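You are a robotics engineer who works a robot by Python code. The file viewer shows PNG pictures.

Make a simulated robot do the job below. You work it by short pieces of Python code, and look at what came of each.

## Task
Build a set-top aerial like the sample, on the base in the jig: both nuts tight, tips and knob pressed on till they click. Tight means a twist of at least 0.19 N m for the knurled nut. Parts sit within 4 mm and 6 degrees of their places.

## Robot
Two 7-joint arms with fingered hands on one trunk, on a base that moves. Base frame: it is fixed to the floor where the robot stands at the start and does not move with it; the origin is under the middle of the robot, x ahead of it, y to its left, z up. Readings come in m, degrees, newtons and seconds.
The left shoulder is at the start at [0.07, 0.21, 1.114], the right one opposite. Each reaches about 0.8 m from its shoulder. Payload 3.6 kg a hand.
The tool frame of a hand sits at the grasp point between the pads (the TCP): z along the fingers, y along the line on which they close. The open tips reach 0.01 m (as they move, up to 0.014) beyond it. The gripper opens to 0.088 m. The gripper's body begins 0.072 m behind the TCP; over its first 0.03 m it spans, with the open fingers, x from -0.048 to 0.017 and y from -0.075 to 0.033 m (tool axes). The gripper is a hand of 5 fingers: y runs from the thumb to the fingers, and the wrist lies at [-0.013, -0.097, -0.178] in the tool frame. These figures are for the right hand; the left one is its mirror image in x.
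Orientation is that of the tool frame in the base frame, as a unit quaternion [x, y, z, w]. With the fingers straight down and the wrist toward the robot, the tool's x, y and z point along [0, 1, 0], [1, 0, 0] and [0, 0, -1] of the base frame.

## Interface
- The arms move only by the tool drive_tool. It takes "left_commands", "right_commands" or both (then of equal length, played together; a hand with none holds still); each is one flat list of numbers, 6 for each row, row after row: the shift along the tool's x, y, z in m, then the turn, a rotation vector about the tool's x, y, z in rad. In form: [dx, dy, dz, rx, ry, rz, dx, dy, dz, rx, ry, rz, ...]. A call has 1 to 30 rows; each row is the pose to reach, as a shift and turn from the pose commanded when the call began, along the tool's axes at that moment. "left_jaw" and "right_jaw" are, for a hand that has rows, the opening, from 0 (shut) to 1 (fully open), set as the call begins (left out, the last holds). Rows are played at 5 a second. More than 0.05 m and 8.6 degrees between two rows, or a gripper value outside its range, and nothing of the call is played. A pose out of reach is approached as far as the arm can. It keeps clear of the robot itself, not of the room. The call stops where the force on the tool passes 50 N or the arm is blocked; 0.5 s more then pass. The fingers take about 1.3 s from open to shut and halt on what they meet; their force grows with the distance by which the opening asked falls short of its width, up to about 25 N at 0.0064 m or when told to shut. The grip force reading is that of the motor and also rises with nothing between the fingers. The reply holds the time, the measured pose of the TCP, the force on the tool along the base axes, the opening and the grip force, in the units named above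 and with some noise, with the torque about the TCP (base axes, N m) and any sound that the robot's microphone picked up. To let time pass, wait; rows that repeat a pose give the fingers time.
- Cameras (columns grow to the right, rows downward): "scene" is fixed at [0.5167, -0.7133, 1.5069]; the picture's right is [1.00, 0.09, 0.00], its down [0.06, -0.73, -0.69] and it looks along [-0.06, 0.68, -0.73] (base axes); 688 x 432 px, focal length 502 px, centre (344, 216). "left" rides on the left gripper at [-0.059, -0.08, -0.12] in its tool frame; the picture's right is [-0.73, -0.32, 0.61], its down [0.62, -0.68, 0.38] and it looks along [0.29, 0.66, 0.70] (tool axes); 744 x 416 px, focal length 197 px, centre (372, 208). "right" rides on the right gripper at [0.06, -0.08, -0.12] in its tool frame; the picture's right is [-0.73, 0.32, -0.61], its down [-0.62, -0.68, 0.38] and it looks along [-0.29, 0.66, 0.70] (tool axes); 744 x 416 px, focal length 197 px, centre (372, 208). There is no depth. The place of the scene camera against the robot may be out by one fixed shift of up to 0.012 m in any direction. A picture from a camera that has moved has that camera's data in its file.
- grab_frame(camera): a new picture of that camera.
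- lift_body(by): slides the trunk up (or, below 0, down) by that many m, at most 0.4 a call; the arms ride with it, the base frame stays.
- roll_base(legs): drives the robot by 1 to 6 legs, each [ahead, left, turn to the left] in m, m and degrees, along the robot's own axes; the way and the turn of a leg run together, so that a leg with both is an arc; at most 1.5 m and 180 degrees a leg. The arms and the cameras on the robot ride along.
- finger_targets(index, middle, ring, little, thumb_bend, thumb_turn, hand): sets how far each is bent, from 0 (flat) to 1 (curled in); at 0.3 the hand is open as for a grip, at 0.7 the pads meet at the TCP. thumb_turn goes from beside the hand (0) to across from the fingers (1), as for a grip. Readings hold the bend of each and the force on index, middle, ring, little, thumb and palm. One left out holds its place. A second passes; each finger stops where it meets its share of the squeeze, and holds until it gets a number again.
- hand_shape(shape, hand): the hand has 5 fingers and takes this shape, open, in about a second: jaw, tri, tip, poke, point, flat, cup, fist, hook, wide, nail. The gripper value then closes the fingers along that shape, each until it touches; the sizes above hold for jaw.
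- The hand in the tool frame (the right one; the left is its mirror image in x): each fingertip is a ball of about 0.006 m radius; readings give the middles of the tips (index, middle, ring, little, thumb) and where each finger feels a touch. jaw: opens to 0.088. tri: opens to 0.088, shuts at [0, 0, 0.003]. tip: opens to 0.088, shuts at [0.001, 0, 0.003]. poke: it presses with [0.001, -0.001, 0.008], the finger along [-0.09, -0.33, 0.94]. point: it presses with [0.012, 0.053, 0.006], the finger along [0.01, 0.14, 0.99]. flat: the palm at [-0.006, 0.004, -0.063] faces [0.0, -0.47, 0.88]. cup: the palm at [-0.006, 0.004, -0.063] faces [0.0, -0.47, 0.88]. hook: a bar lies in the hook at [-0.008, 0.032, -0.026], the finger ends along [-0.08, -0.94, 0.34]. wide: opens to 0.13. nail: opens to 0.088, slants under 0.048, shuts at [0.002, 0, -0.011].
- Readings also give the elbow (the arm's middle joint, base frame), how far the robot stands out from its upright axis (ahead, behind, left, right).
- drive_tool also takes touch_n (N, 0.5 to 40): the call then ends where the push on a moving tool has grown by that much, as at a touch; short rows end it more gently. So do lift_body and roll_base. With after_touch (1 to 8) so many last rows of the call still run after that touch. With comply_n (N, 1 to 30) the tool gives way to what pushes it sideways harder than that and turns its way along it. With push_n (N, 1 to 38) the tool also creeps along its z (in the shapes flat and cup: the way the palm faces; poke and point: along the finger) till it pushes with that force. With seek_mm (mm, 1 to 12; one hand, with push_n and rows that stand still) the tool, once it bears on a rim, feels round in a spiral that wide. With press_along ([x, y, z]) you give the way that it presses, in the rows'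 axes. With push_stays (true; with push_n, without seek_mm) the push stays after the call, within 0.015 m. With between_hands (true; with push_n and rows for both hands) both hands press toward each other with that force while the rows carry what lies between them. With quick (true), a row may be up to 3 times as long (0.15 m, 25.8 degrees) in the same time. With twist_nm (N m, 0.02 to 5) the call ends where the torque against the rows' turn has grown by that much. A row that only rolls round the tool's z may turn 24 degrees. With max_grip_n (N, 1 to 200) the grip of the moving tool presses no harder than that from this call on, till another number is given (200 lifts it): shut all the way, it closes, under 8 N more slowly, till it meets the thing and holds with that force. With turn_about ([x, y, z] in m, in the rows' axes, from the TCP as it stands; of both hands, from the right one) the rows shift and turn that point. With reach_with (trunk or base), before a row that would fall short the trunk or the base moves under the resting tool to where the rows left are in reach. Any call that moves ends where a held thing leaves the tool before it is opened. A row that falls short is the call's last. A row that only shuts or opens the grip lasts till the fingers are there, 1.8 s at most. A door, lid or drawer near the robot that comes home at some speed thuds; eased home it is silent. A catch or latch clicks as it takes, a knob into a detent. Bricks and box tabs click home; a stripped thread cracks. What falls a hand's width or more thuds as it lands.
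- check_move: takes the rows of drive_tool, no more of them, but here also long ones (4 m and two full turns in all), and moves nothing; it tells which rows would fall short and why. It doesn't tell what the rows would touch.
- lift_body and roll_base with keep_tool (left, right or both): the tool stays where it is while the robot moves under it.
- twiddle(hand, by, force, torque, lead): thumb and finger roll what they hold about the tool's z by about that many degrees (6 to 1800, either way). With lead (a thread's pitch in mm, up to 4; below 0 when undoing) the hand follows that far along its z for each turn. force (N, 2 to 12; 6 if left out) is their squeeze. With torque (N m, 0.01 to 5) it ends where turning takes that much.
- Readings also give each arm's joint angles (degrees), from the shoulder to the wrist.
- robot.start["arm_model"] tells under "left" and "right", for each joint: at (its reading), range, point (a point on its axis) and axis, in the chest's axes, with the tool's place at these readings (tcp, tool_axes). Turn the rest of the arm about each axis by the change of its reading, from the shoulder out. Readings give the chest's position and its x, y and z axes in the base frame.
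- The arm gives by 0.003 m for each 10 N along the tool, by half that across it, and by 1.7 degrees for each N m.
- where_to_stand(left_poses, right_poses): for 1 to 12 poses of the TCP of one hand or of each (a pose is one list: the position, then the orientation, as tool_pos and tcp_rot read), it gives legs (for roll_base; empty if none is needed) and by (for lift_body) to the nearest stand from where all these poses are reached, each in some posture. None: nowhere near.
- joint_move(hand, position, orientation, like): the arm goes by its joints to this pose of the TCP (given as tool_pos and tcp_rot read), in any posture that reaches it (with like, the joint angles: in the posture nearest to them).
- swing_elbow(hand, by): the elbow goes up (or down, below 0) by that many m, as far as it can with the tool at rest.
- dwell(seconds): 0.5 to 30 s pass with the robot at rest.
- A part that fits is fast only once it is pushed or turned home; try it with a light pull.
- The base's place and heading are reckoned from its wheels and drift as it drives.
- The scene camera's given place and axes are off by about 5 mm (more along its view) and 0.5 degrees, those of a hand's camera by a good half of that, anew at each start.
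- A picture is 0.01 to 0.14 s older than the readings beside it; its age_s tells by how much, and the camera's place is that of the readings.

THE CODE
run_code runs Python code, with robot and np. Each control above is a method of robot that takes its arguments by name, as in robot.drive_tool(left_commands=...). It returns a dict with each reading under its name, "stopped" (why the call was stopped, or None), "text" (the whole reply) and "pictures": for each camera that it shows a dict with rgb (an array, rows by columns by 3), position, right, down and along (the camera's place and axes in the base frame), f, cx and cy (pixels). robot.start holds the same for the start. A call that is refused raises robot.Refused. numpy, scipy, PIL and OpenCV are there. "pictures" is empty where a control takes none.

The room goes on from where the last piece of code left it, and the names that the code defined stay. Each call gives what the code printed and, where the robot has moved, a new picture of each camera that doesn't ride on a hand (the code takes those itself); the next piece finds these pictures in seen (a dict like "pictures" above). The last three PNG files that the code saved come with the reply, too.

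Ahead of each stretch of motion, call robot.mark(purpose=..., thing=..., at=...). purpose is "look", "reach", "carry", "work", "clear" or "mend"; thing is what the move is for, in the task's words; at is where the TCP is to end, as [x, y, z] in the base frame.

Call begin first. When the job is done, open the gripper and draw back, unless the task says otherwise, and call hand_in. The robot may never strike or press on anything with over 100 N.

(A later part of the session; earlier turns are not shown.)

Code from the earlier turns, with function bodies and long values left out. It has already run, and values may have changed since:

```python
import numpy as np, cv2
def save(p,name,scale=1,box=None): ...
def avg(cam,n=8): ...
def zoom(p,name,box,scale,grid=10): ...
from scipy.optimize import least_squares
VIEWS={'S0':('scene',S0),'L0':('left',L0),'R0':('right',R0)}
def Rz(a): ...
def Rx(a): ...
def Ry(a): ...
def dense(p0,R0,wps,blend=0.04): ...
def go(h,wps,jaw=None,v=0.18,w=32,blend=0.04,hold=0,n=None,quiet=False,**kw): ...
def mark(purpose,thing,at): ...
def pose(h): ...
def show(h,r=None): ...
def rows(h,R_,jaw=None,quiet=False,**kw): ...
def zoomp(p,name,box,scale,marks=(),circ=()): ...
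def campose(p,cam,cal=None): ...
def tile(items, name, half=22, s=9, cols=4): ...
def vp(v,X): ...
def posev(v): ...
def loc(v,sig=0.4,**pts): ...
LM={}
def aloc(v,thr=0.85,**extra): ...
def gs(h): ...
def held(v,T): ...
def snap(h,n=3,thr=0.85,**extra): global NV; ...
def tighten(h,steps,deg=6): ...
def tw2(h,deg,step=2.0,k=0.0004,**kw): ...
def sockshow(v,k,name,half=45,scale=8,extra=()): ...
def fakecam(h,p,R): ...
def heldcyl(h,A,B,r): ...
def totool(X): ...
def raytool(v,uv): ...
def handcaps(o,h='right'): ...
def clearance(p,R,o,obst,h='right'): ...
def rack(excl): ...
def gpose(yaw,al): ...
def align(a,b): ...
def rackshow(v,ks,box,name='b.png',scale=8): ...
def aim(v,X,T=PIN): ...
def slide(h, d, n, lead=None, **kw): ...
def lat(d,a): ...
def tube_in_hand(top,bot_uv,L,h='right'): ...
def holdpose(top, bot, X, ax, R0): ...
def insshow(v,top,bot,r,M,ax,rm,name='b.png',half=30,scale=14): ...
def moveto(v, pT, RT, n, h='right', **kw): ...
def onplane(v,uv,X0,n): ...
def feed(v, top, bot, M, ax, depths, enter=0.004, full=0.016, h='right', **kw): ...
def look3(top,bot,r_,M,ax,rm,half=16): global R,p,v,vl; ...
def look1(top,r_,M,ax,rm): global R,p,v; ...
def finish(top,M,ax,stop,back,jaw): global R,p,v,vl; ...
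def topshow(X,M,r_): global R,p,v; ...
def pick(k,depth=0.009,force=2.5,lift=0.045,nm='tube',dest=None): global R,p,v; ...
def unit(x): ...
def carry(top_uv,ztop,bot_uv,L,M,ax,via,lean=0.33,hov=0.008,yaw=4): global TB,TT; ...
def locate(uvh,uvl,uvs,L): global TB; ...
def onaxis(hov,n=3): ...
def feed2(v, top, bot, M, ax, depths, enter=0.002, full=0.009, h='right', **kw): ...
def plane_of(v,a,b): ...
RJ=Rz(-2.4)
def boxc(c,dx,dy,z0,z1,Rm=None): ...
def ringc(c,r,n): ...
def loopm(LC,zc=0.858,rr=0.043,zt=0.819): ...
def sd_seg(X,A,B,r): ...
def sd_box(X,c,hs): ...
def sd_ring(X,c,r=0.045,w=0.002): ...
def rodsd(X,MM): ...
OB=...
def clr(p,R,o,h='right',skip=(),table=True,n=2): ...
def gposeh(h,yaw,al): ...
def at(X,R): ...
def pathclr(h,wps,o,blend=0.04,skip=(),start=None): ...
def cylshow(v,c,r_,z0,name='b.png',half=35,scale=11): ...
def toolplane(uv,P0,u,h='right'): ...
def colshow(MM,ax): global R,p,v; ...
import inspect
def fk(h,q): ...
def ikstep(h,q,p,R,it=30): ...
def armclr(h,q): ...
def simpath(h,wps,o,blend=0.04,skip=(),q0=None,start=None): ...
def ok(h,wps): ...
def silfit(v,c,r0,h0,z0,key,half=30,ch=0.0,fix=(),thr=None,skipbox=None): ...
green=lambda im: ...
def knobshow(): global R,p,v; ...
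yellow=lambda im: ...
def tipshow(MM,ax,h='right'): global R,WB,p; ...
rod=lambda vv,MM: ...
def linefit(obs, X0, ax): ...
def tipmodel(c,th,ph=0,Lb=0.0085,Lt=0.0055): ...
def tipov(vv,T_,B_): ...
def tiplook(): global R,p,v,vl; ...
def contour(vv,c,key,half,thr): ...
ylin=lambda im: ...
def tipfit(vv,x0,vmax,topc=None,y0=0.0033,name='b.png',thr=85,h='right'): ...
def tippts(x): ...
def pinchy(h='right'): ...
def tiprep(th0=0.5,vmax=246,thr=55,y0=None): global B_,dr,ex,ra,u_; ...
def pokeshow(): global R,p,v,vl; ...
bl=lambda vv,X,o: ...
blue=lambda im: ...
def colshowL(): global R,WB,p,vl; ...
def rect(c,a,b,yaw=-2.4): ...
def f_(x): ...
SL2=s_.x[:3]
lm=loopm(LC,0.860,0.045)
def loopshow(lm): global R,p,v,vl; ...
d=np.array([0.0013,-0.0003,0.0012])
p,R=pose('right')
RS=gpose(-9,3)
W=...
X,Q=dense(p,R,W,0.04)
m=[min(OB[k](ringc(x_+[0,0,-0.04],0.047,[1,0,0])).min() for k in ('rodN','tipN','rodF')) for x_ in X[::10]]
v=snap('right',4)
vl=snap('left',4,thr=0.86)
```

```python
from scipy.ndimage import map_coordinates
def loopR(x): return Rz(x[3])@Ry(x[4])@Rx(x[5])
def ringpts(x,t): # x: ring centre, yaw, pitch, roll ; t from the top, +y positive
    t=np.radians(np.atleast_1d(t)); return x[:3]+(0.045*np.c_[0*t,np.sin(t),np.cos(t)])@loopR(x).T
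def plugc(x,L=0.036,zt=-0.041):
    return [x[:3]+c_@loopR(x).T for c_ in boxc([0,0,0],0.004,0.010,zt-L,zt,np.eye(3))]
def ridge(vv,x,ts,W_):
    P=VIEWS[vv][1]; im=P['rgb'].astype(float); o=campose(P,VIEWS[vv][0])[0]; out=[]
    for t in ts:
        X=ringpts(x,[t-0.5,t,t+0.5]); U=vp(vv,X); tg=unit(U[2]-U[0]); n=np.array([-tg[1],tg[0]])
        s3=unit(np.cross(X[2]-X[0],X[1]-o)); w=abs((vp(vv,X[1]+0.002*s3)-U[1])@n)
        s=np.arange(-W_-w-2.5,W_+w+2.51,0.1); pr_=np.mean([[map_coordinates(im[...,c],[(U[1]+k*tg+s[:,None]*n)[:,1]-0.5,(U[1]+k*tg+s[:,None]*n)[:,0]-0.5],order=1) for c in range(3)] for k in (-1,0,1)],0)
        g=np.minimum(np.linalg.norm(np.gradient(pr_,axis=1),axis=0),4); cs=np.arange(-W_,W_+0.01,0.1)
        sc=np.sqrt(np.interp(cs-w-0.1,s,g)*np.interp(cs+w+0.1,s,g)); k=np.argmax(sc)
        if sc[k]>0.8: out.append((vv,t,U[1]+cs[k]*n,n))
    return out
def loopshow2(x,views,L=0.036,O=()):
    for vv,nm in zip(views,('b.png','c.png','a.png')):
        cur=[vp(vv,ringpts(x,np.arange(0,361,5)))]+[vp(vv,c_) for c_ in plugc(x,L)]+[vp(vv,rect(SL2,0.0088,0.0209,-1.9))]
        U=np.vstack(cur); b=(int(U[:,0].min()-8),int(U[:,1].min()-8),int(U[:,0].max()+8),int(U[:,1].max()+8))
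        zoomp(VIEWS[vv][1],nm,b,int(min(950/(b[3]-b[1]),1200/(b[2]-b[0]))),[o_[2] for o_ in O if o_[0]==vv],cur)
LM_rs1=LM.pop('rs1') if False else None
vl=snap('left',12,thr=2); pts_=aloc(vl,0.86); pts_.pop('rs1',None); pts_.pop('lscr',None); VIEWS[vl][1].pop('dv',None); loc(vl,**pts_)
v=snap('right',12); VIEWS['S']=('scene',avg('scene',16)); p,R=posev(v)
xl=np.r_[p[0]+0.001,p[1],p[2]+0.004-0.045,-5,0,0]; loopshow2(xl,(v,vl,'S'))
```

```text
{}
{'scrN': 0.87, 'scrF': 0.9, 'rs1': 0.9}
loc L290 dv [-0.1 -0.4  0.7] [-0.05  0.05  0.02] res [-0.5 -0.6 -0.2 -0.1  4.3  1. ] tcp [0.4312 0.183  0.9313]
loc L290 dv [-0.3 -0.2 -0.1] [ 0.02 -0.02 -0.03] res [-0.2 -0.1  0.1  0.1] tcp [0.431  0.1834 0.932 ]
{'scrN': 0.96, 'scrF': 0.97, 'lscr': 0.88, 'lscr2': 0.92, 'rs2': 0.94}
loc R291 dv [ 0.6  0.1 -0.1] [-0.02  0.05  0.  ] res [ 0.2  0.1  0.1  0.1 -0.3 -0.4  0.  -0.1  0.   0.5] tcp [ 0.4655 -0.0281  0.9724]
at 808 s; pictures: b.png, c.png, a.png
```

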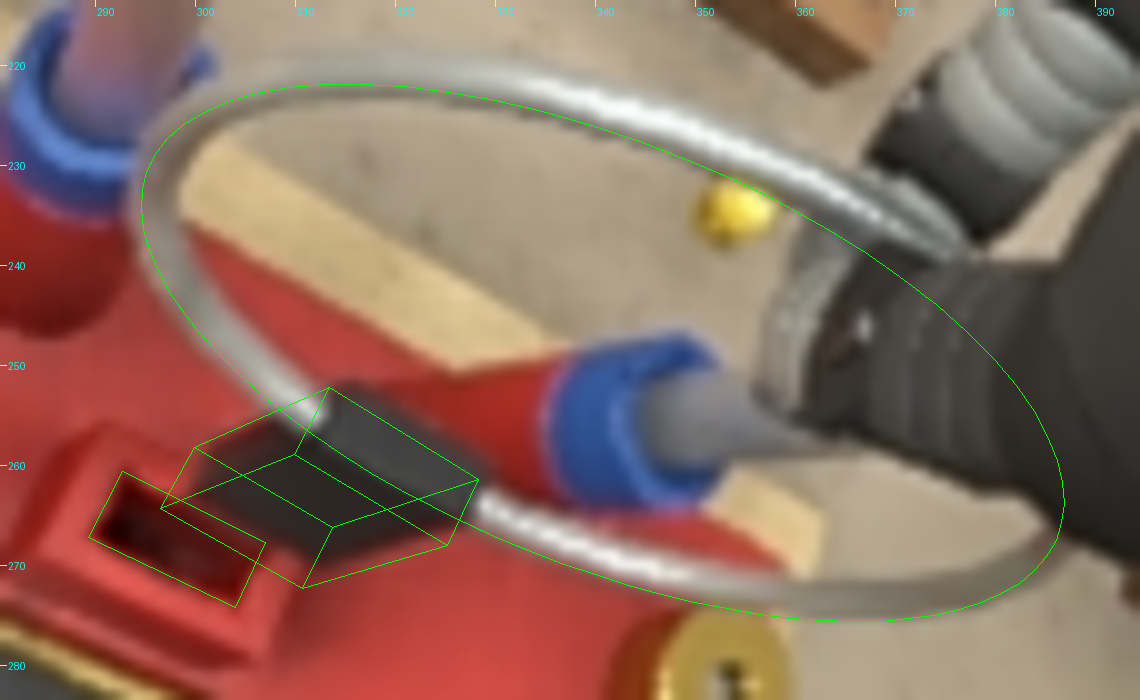

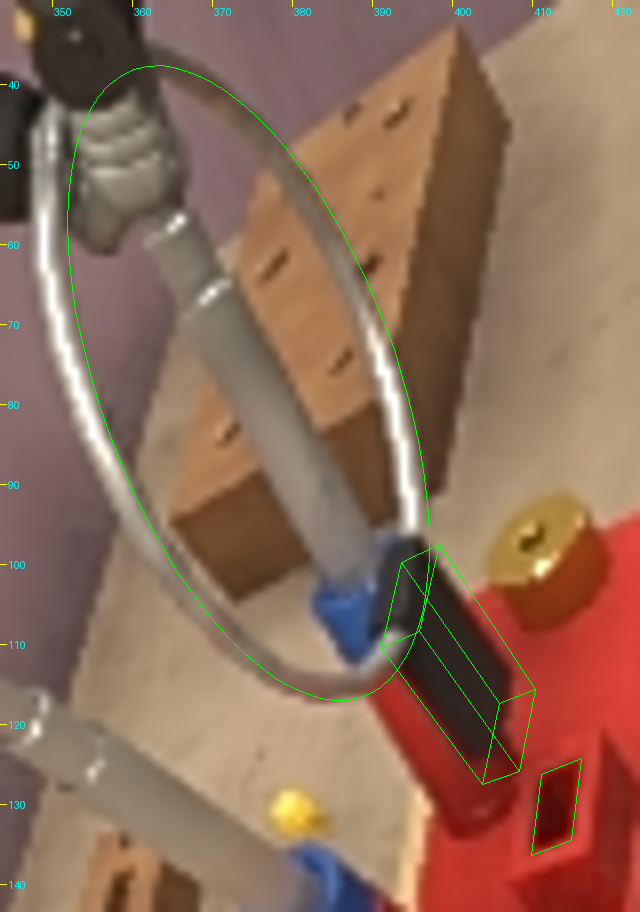

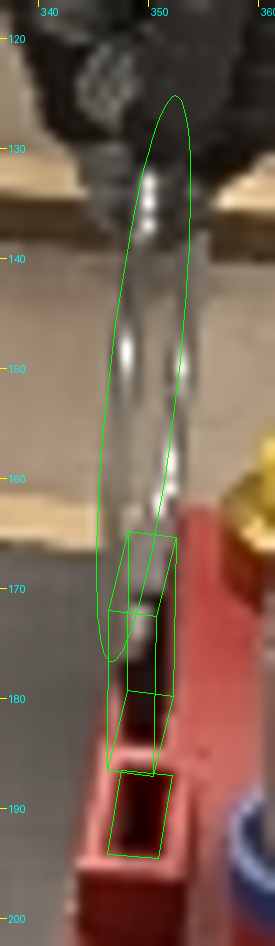

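```python
def ringfit(x,views,Ws=(3,1.5,1.0)):
    for W_ in Ws:
        O=ridge(views[0],x,list(range(12,160,6))+list(range(200,290,6)),W_)+ridge(views[1],x,list(range(35,160,6))+list(range(200,330,6)),W_)+ridge(views[2],x,list(range(75,160,6))+list(range(215,290,6)),W_*0.6)
        f_=lambda y:np.r_[[(vp(vv,ringpts(y,t)[0])-uv)@n for vv,t,uv,n in O],y[5]-x[5]]
        s_=least_squares(f_,x,x_scale=[1e-3]*3+[1]*3,loss='cauchy',f_scale=0.4); x=s_.x
    print('ring',np.round(x,4),'n',len(O),'med',np.median(np.abs(s_.fun)).round(2)); return x,O
xl=np.r_[p[0]+0.002,p[1],p[2]+0.007-0.045,-3,0,0]
xl,O=ringfit(xl,(v,vl,'S')); loopshow2(xl,(v,vl,'S'),L=0.033,O=O)
```

```text
ring [ 0.4679 -0.0284  0.9342 -3.3062 -0.7792 -0.0012] n 110 med 0.34
at 808 s; pictures: b.png, c.png, a.png
```

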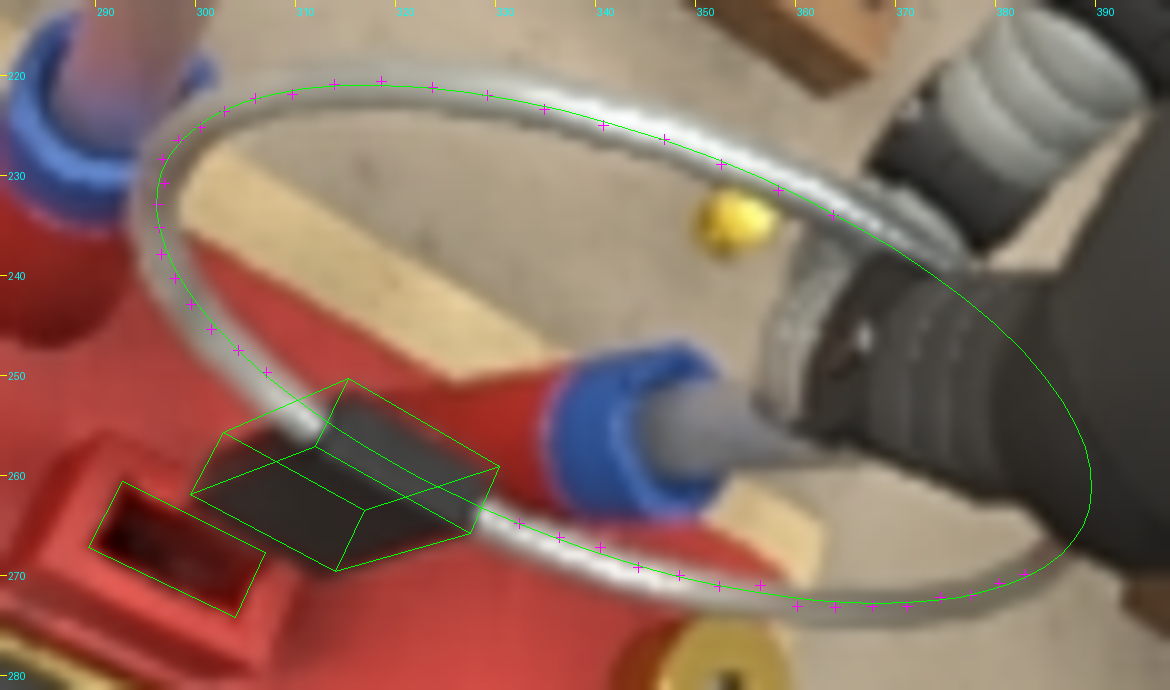

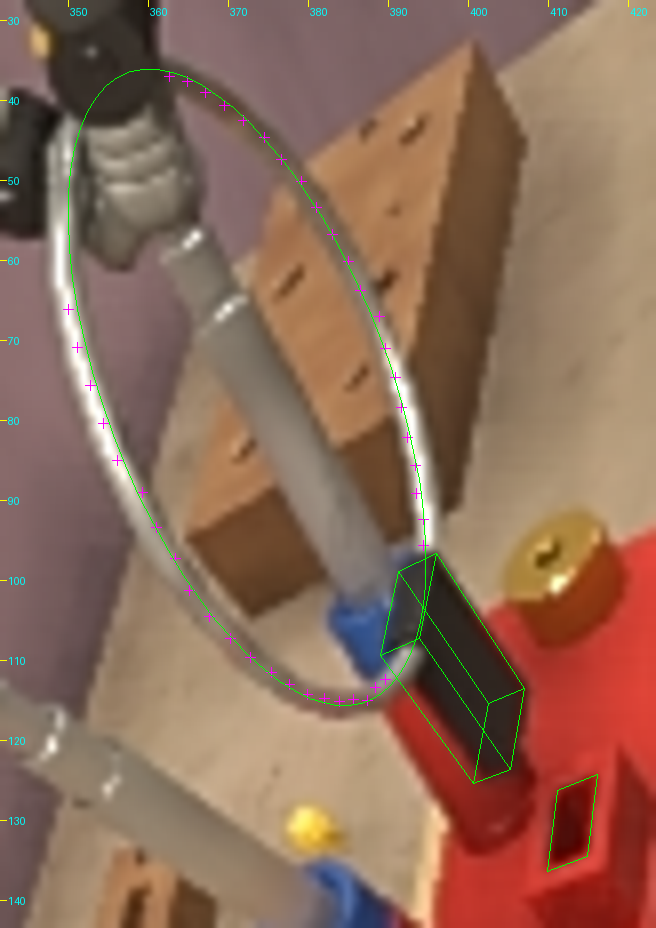

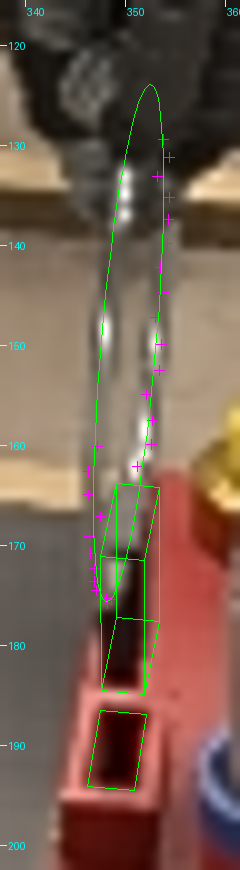

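```python
src=inspect.getsource(ridge).replace('0.002*s3','0.0025*s3'); exec(src)
xl=np.r_[0.4672,-0.0284,0.9345,-3.3,0,0]
xl,O=ringfit(xl,(v,vl,'S'),Ws=(1.5,1.0,0.8))
def plugshow(x,L=0.033,zt=-0.0415,name='a.png'):
    B=x[:3]+loopR(x)@np.array([0,0,zt-L]); print('plug bottom',np.round(B,4),'rel slot',np.round(RJ.T@(B-SL2)*1000,1))
    tile([(vv,vp(vv,(B+SL2)/2+[0,0,0.006]),[vp(vv,c_) for c_ in plugc(x,L,zt)]+[vp(vv,rect(SL2,0.0088,0.0209,-1.9))]) for vv in (v,vl,'S')],name,half=20,s=13,cols=3)
    tile([(vv,vp(vv,(B+SL2)/2+[0,0,0.006]),[]) for vv in (v,vl,'S')],'c.png',half=20,s=13,cols=3); return B
loopshow2(xl,(v,),L=0.033,O=O); B=plugshow(xl)
```

```text
ring [ 0.4682 -0.0287  0.9339 -3.3177 -0.0106 -0.0015] n 110 med 0.25
plug bottom [ 0.4682 -0.0287  0.8594] rel slot [ 1.7 -1.1 24.7]
at 808 s; pictures: b.png, a.png, c.png
```

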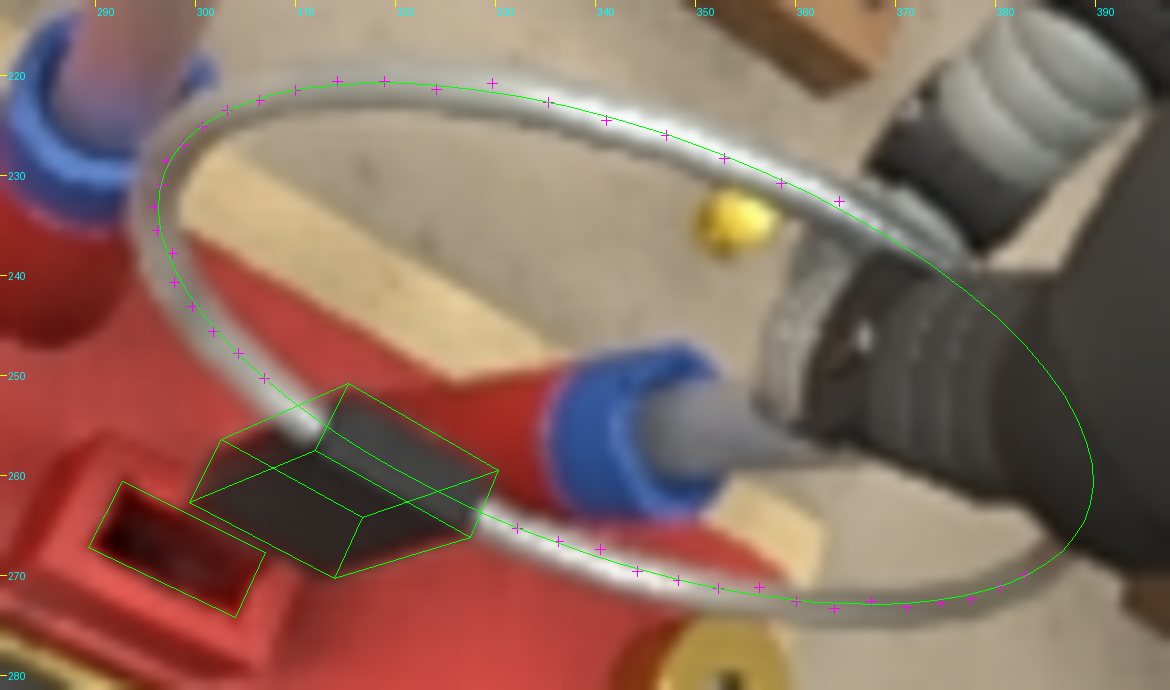

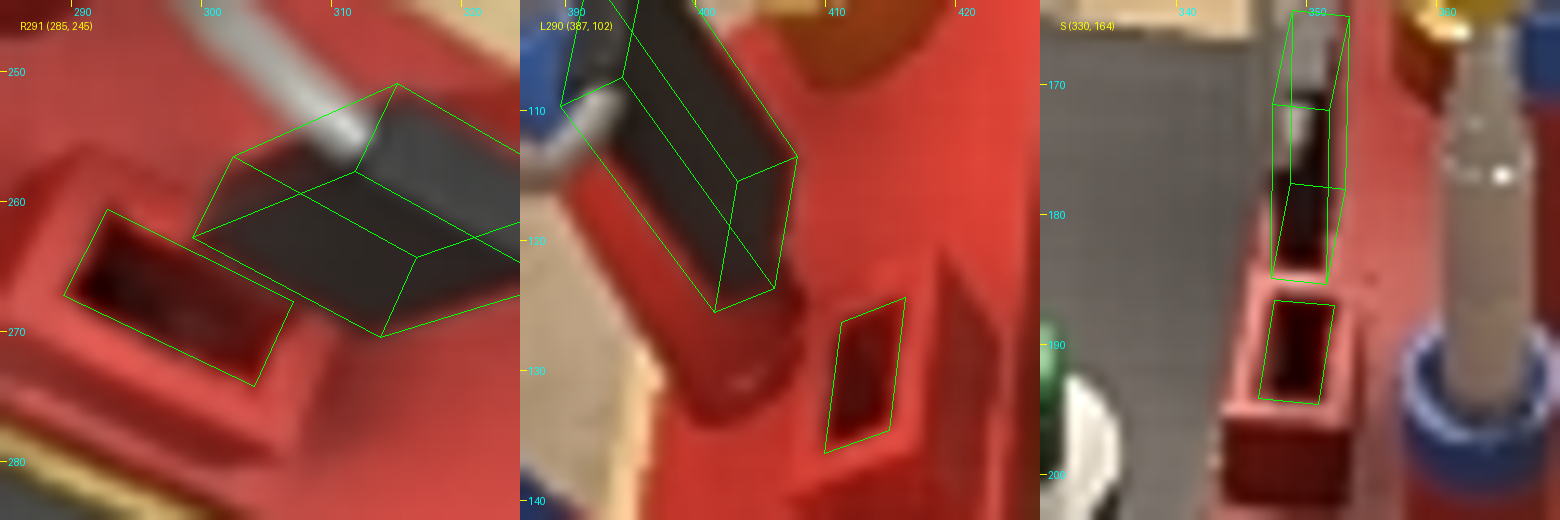

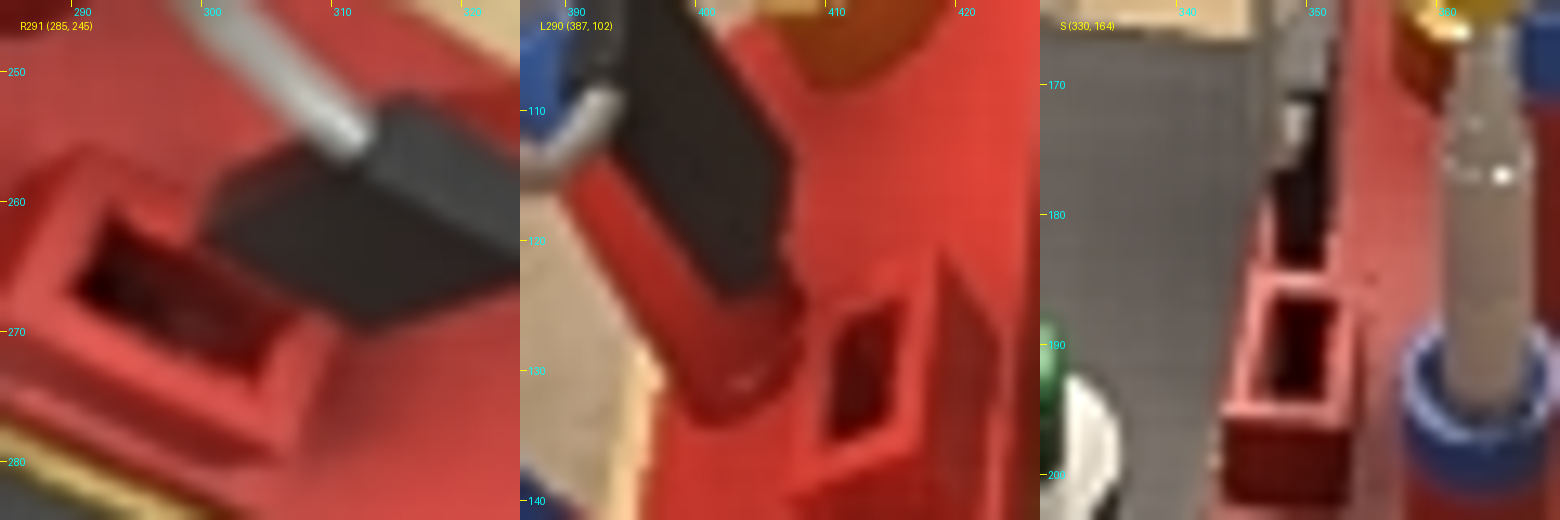

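```python
dW=np.array([-0.0011,0.001,-0.0205]); u=np.arange(1,7)/6; e=u*u*(3-2*u)
rv=R.T@np.array([0,0,np.radians(1.2)])
r=rows('right',[np.r_[R.T@(dW*k),rv*k] for k in e])
def look_loop():
    global v,vl,p,R,xl,O,B
    p0=p.copy(); v=snap('right',10); p,R=posev(v); vl=snap('left',10,thr=2); VIEWS[vl][1]['dv']=VIEWS['L290'][1]['dv']; VIEWS['S']=('scene',avg('scene',12))
    xl=xl+np.r_[p-p0,0,0,0]; xl,O=ringfit(xl,(v,vl,'S'),Ws=(2,1.0,0.8)); B=plugshow(xl)
look_loop()
```

```text
right t 809.9 p [ 0.4656 -0.0274  0.9512] rd-p [0.9 0.6 2.4] yaw,rx,ry [-8.28 -3.06  0.39] F [1.1, 0.2, -0.3] T [-0.04, 0.01, -0.02] open 0.0 grip 3.5 [0.1, 0.0, 0.1, 0.1, 0.1, 0.0] q [126.1, 15.6, -121.6, 118.9, 75.3, -69.9, 111.4]
  > right joints allow a turn about the tool's z of: [70.0, -160.0]
{'scrN': 0.95, 'scrF': 0.97, 'lscr': 0.92, 'lscr2': 0.94}
loc R292 dv [ 0.2 -0.2 -0.6] [ 0.04 -0.01 -0.05] res [ 0.3  0.1 -0.1  0.1 -0.3 -0.4  0.1 -0.1] tcp [ 0.4655 -0.0271  0.9518]
{}
ring [ 0.4684 -0.0275  0.9137 -2.42   -0.6296  0.0001] n 107 med 0.21
plug bottom [ 0.4692 -0.0276  0.8392] rel slot [2.7 0.1 4.6]
at 810 s; pictures: scene, a.png, c.png
```

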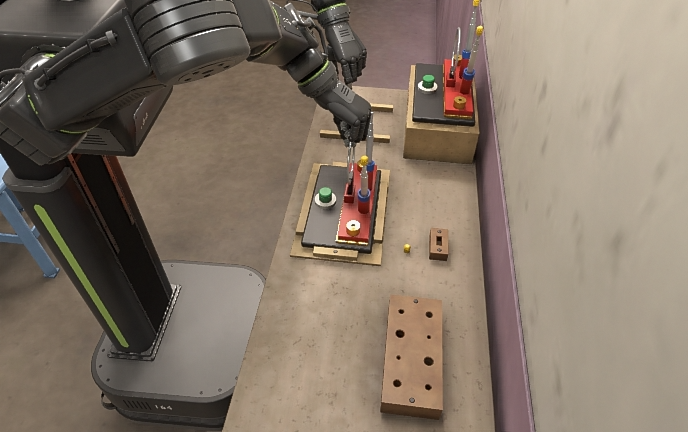

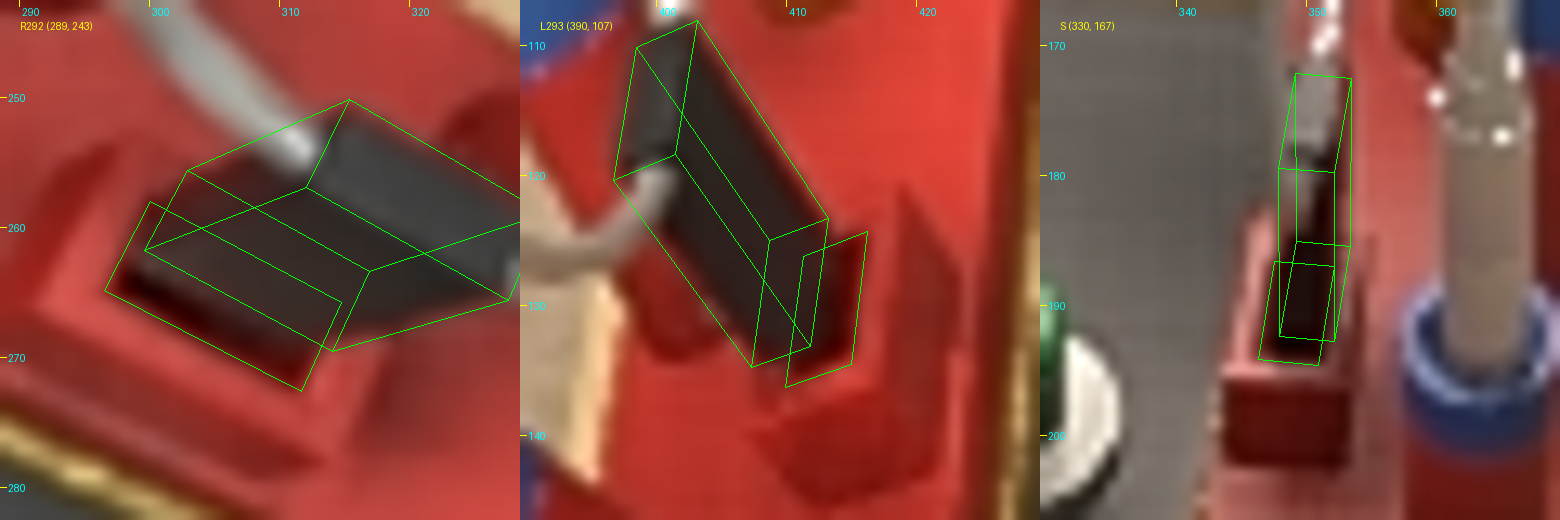

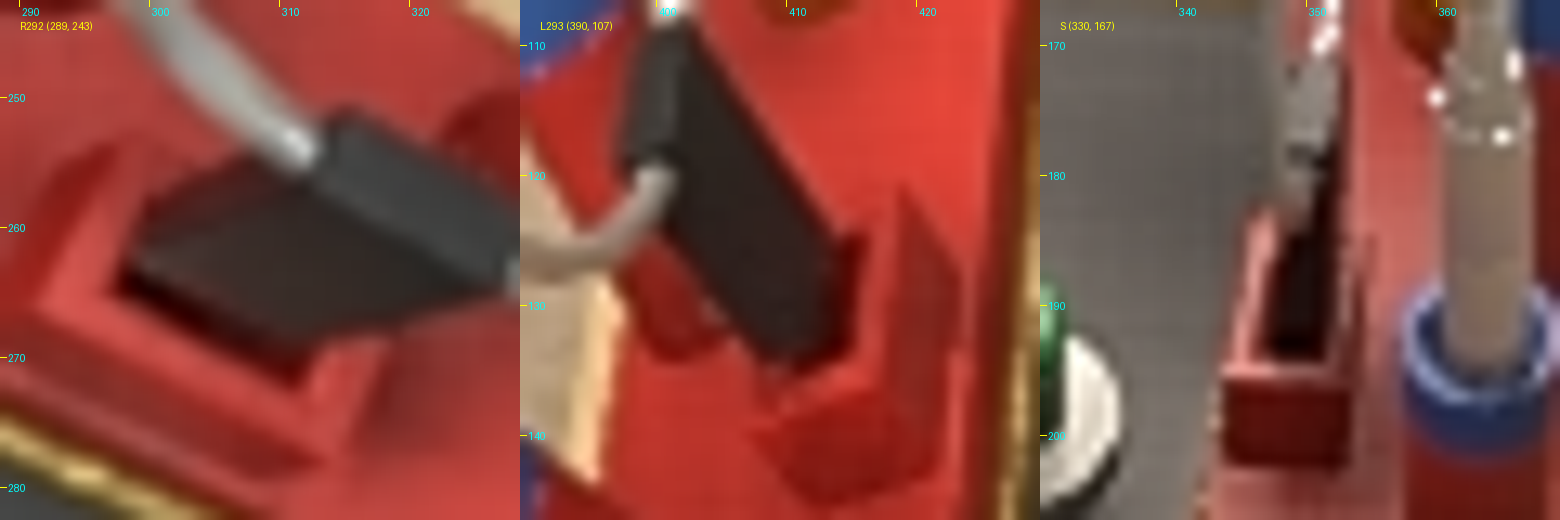

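```python
dW=np.array([-0.0018,-0.0002,-0.0015])
r=rows('right',[np.r_[R.T@(dW*k),0,0,0] for k in (0.25,0.7,1)]); look_loop()
```

```text
right t 810.7 p [ 0.464  -0.0259  0.9507] rd-p [-0.3 -0.6  0.4] yaw,rx,ry [-7.73 -3.1   0.45] F [-0.2, -0.3, -0.2] T [-0.02, 0.0, -0.01] open 0.0 grip 3.4 [0.0, 0.1, 0.0, 0.0, 0.0, 0.0] q [126.7, 15.2, -122.2, 119.2, 75.3, -69.1, 111.6]
  > right joints allow a turn about the tool's z of: [70.0, -160.0]
{'scrN': 0.96, 'scrF': 0.97, 'lscr': 0.92, 'lscr2': 0.92}
loc R294 dv [0.4 0.3 0.5] [-0.04  0.03  0.02] res [-0.1  0.3  0.2 -0.1 -0.3 -0.2  0.2  0.1] tcp [ 0.464  -0.0266  0.9506]
{}
ring [ 0.467  -0.0272  0.9123 -1.9868 -0.7166  0.0003] n 109 med 0.19
plug bottom [ 0.468  -0.0273  0.8378] rel slot [1.4 0.4 3.2]
at 811 s; pictures: scene, a.png, c.png
```

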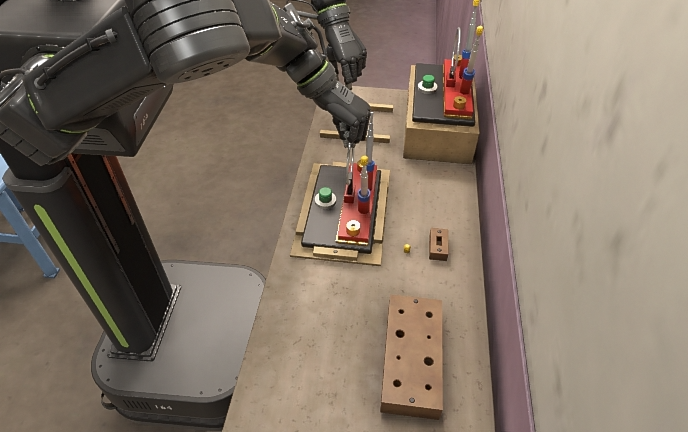

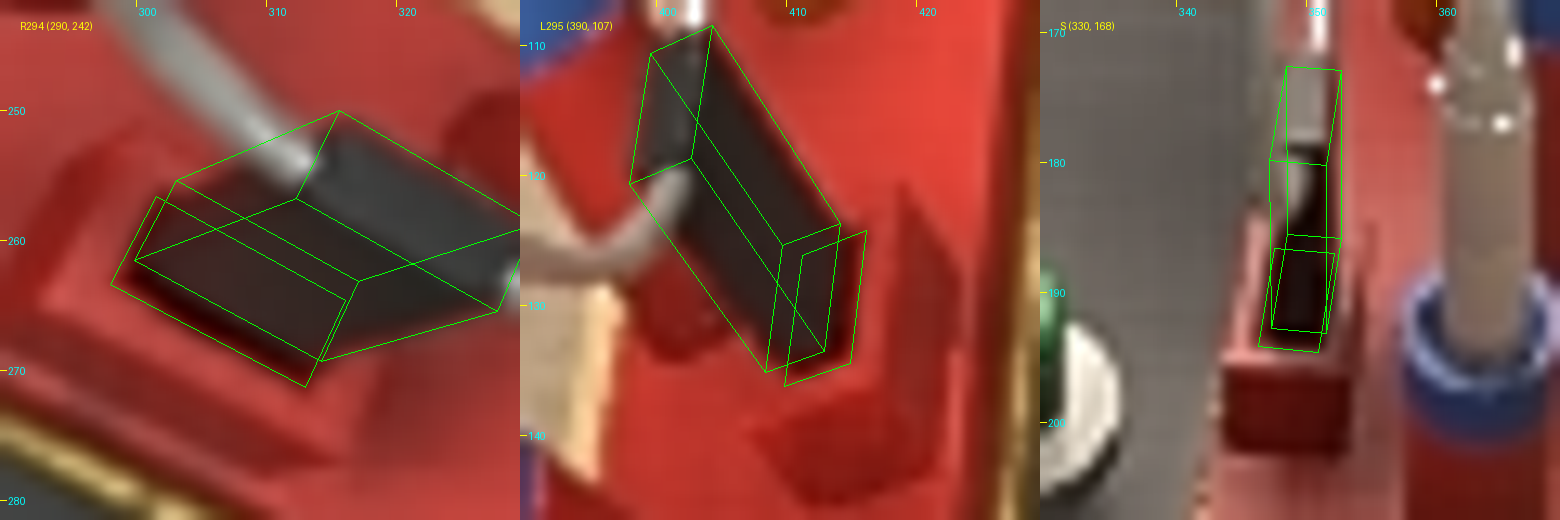

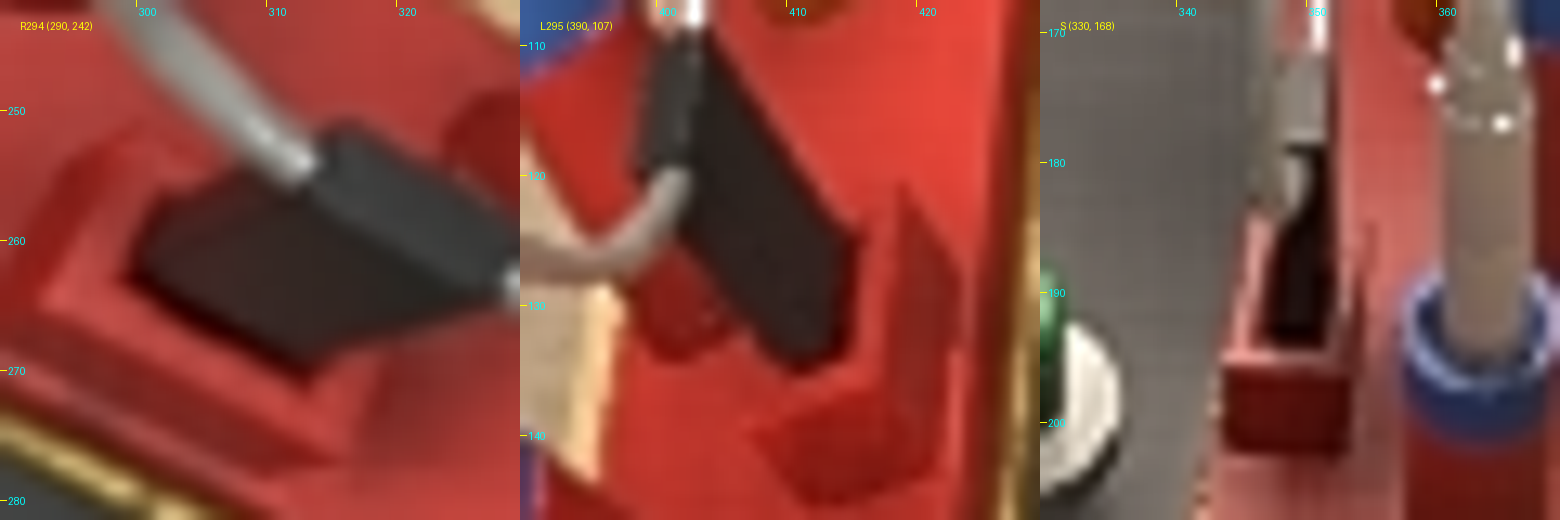

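```python
r=rows('right',[np.r_[R.T@np.array([-0.0008*a,-0.0002*a,-b]),0,0,0] for a,b in ((0.7,0.0008),(1,0.0025),(1,0.005),(1,0.0075),(1,0.009))]); look_loop(); print('ring below tcp',p[2]-xl[2]); gs('right')
```

```text
right t 811.9 p [ 0.4627 -0.0257  0.941 ] rd-p [ 0.6 -0.   0.8] yaw,rx,ry [-7.67 -3.12  0.51] F [-0.9, -0.8, 0.7] T [0.0, 0.0, 0.03] open 0.0 grip 3.7 [0.0, 0.0, 0.1, 0.1, 0.0, 0.1] q [125.7, 14.9, -122.8, 119.6, 73.9, -68.9, 112.9]
  > right joints allow a turn about the tool's z of: [70.0, -60.0]
{'scrN': 0.97, 'scrF': 0.97, 'lscr': 0.91, 'lscr2': 0.92}
loc R296 dv [1.2 0.3 0.1] [ 0.    0.06 -0.04] res [ 0.2  0.2  0.1  0.1 -0.2 -0.3  0.1 -0. ] tcp [ 0.4629 -0.0268  0.9418]
{}
ring [ 0.4663 -0.0279  0.904   0.4092 -0.6823  0.0005] n 108 med 0.19
plug bottom [ 0.4672 -0.0279  0.8295] rel slot [ 0.6 -0.3 -5.1]
ring below tcp 0.037802954434969616
t 811.9 F [-0.9, -0.8, 0.7] mean [-0.09, 0.09, -0.04] T [0.0, 0.0, 0.03] open 0.0 grip 3.7 [0.0, 0.0, 0.1, 0.1, 0.0, 0.1] [[0.0025, 0.0021, 0.0019], [-0.0071, -0.0029, -0.0463], [-0.0009, -0.0019, 0.002]] [[0.0023, 0.0, 0.0061], None, None, None, None]
at 812 s; pictures: scene, a.png, c.png
```

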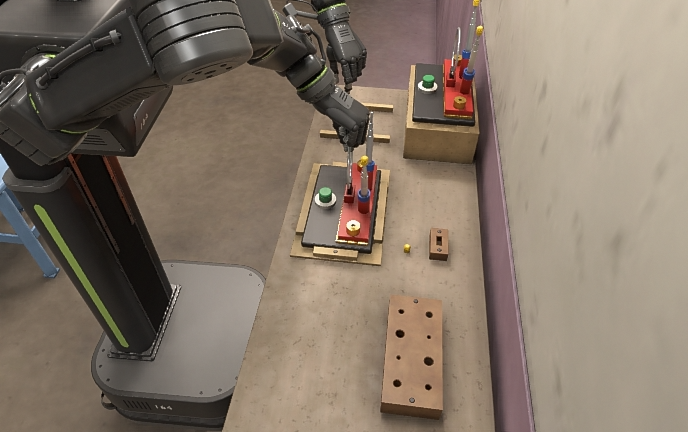

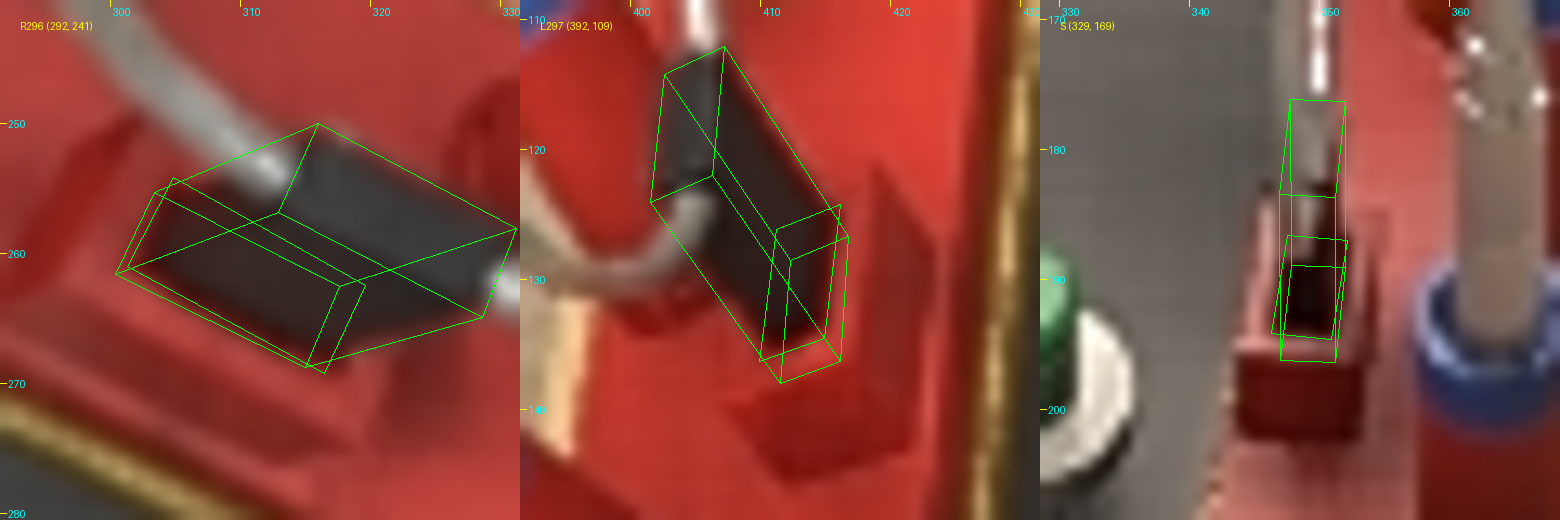

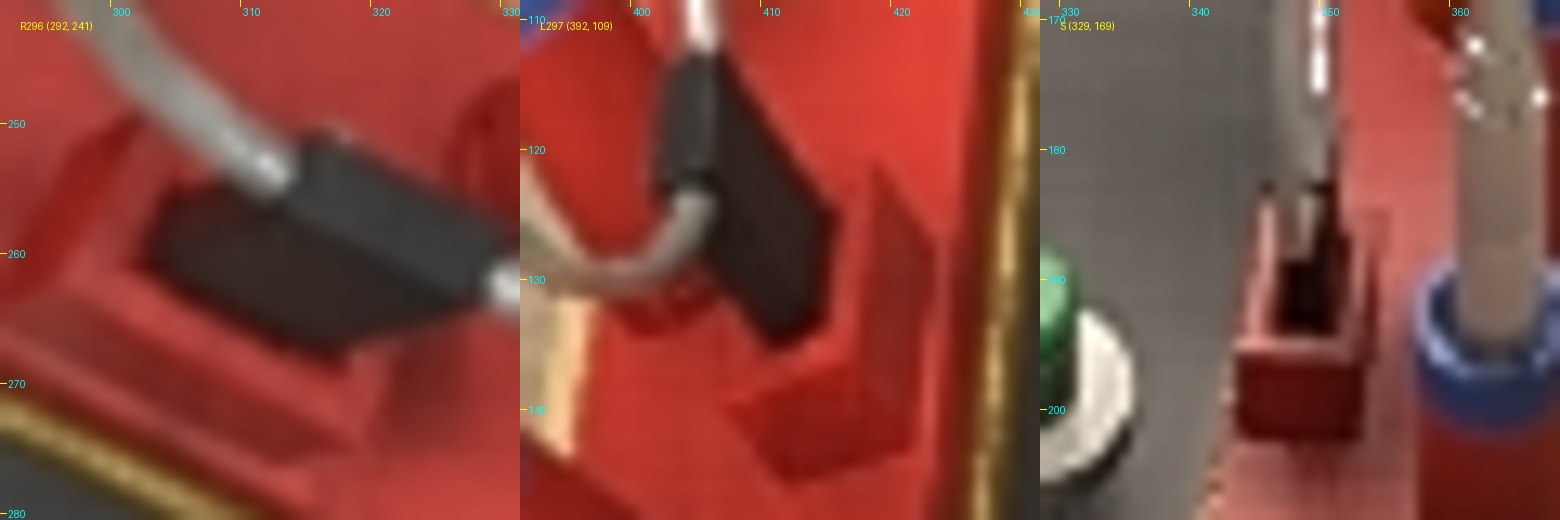

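```python
import inspect
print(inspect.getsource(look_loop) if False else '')
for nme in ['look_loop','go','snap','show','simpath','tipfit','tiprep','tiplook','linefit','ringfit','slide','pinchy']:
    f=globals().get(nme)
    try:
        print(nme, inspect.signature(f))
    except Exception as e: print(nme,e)
print(pose('right'))
r=robot.grab_frame(camera='scene')
print(r.keys())
```

```text
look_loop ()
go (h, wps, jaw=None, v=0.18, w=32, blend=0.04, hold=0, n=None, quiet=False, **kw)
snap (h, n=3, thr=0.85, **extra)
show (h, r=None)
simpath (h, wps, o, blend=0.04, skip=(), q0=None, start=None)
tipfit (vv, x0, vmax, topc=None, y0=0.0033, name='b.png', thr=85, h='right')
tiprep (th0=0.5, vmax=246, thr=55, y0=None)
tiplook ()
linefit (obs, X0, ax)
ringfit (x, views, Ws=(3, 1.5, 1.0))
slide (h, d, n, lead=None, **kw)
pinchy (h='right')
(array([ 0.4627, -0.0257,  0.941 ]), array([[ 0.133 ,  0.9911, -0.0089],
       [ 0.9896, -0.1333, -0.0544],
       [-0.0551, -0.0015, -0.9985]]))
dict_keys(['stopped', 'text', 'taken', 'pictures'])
at 812 s; pictures: none, as the robot has not moved
```

```python
out=look_loop()
print(out)
```

```text
{'scrN': 0.97, 'scrF': 0.97, 'lscr': 0.91, 'lscr2': 0.92}
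loc R298 dv [1.2 0.3 0.1] [ 0.    0.06 -0.04] res [ 0.2  0.2  0.1  0.1 -0.2 -0.3  0.2 -0. ] tcp [ 0.4629 -0.0268  0.9418]
{}
ring [ 0.4663 -0.0279  0.9039  0.4336 -0.6638  0.0003] n 108 med 0.2
plug bottom [ 0.4672 -0.0279  0.8294] rel slot [ 0.7 -0.3 -5.2]
None
at 812 s; pictures: a.png, c.png
```

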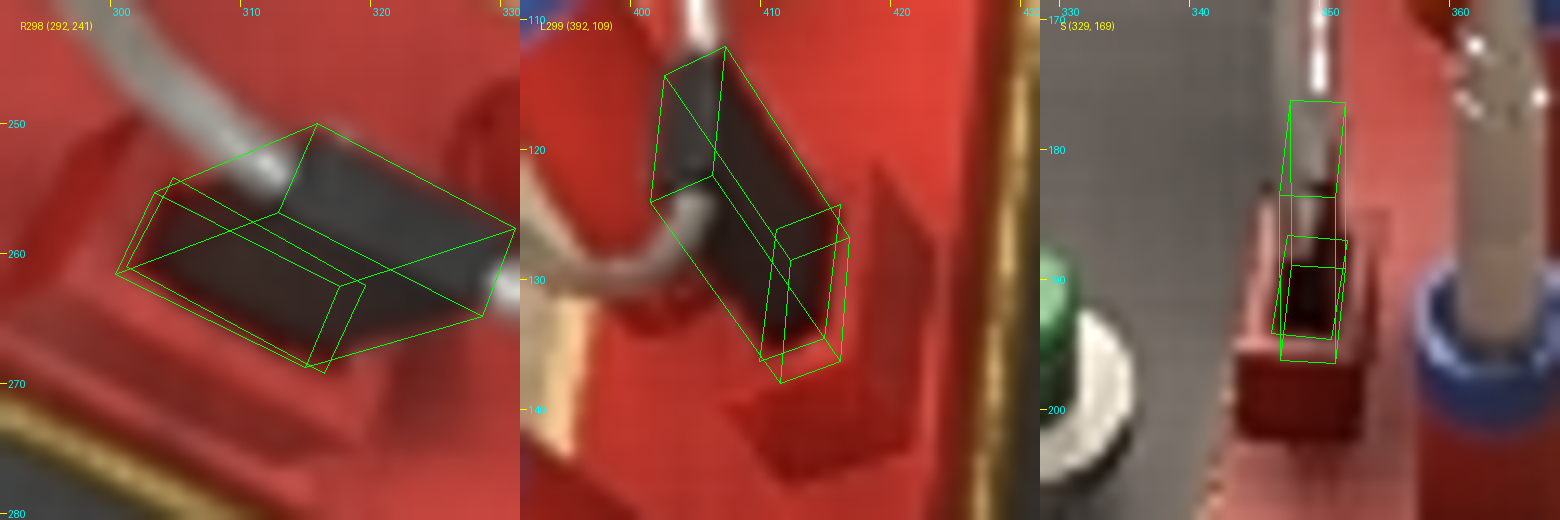

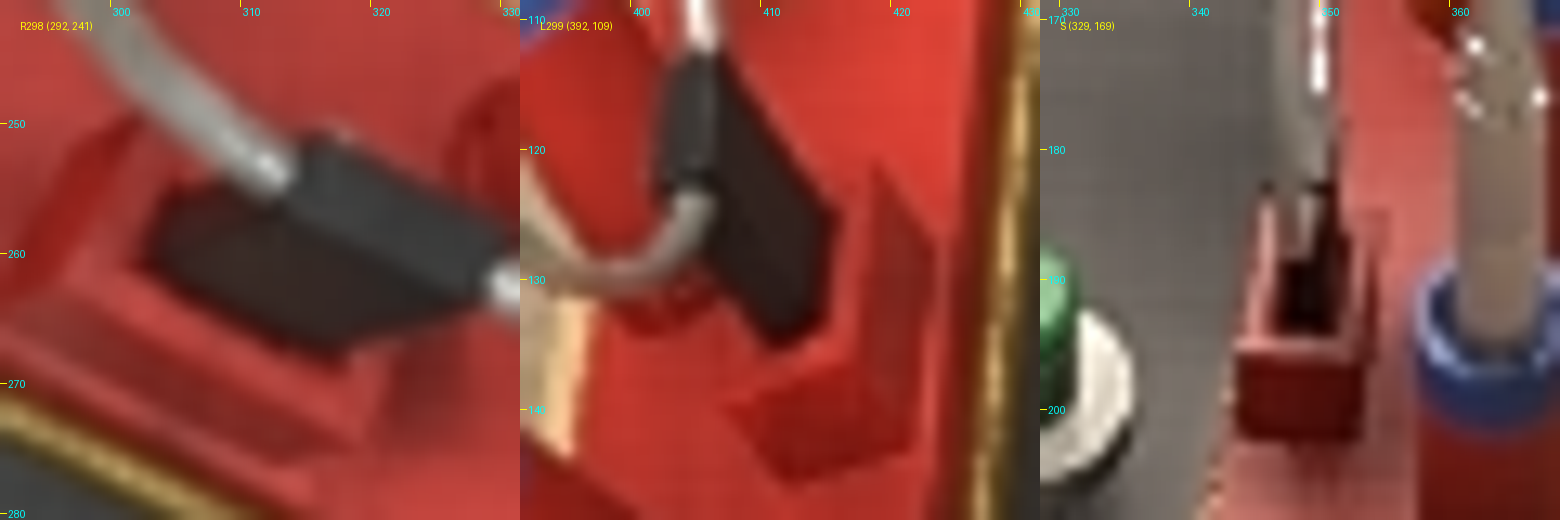

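```python
p,R=pose('right')
mark('carry','loop',p+np.array([0,0,-0.012]))
d=R.T@np.array([0,0,-0.012])
r=slide('right',d,6,touch_n=2.5)
show('right',r)
look_loop()
```

```text
right t 813.5 p [ 0.4623 -0.0276  0.9287] rd-p [0.3 1.  0.8] yaw,rx,ry [-7.77 -3.3   0.51] F [-0.3, -0.6, 0.5] T [0.0, 0.0, 0.01] open 0.0 grip 4.0 [0.0, 0.1, 0.2, 0.0, 0.0, 0.0] q [124.2, 14.3, -123.7, 119.8, 71.8, -68.8, 114.5]
  > right joints allow a turn about the tool's z of: [70.0, -60.0]
right t 813.5 p [ 0.4623 -0.0276  0.9287] rd-p [0.3 1.  0.8] yaw,rx,ry [-7.77 -3.3   0.51] F [-0.3, -0.6, 0.5] T [0.0, 0.0, 0.01] open 0.0 grip 4.0 [0.0, 0.1, 0.2, 0.0, 0.0, 0.0] q [124.2, 14.3, -123.7, 119.8, 71.8, -68.8, 114.5]
  > right joints allow a turn about the tool's z of: [70.0, -60.0]
{'scrN': 0.96, 'scrF': 0.98, 'lscr2': 0.92}
loc R300 dv [-0.3 -0.3 -0.3] [ 0.03 -0.02 -0.01] res [-0.   0.  -0.   0.  -0.  -0.2] tcp [ 0.4623 -0.027   0.9288]
{}
ring [ 0.4658 -0.028   0.8932 -0.1035 -1.0625  0.0019] n 106 med 0.21
plug bottom [ 0.4671 -0.028   0.8187] rel slot [  0.6  -0.4 -15.9]
at 814 s; pictures: scene, a.png, c.png
```

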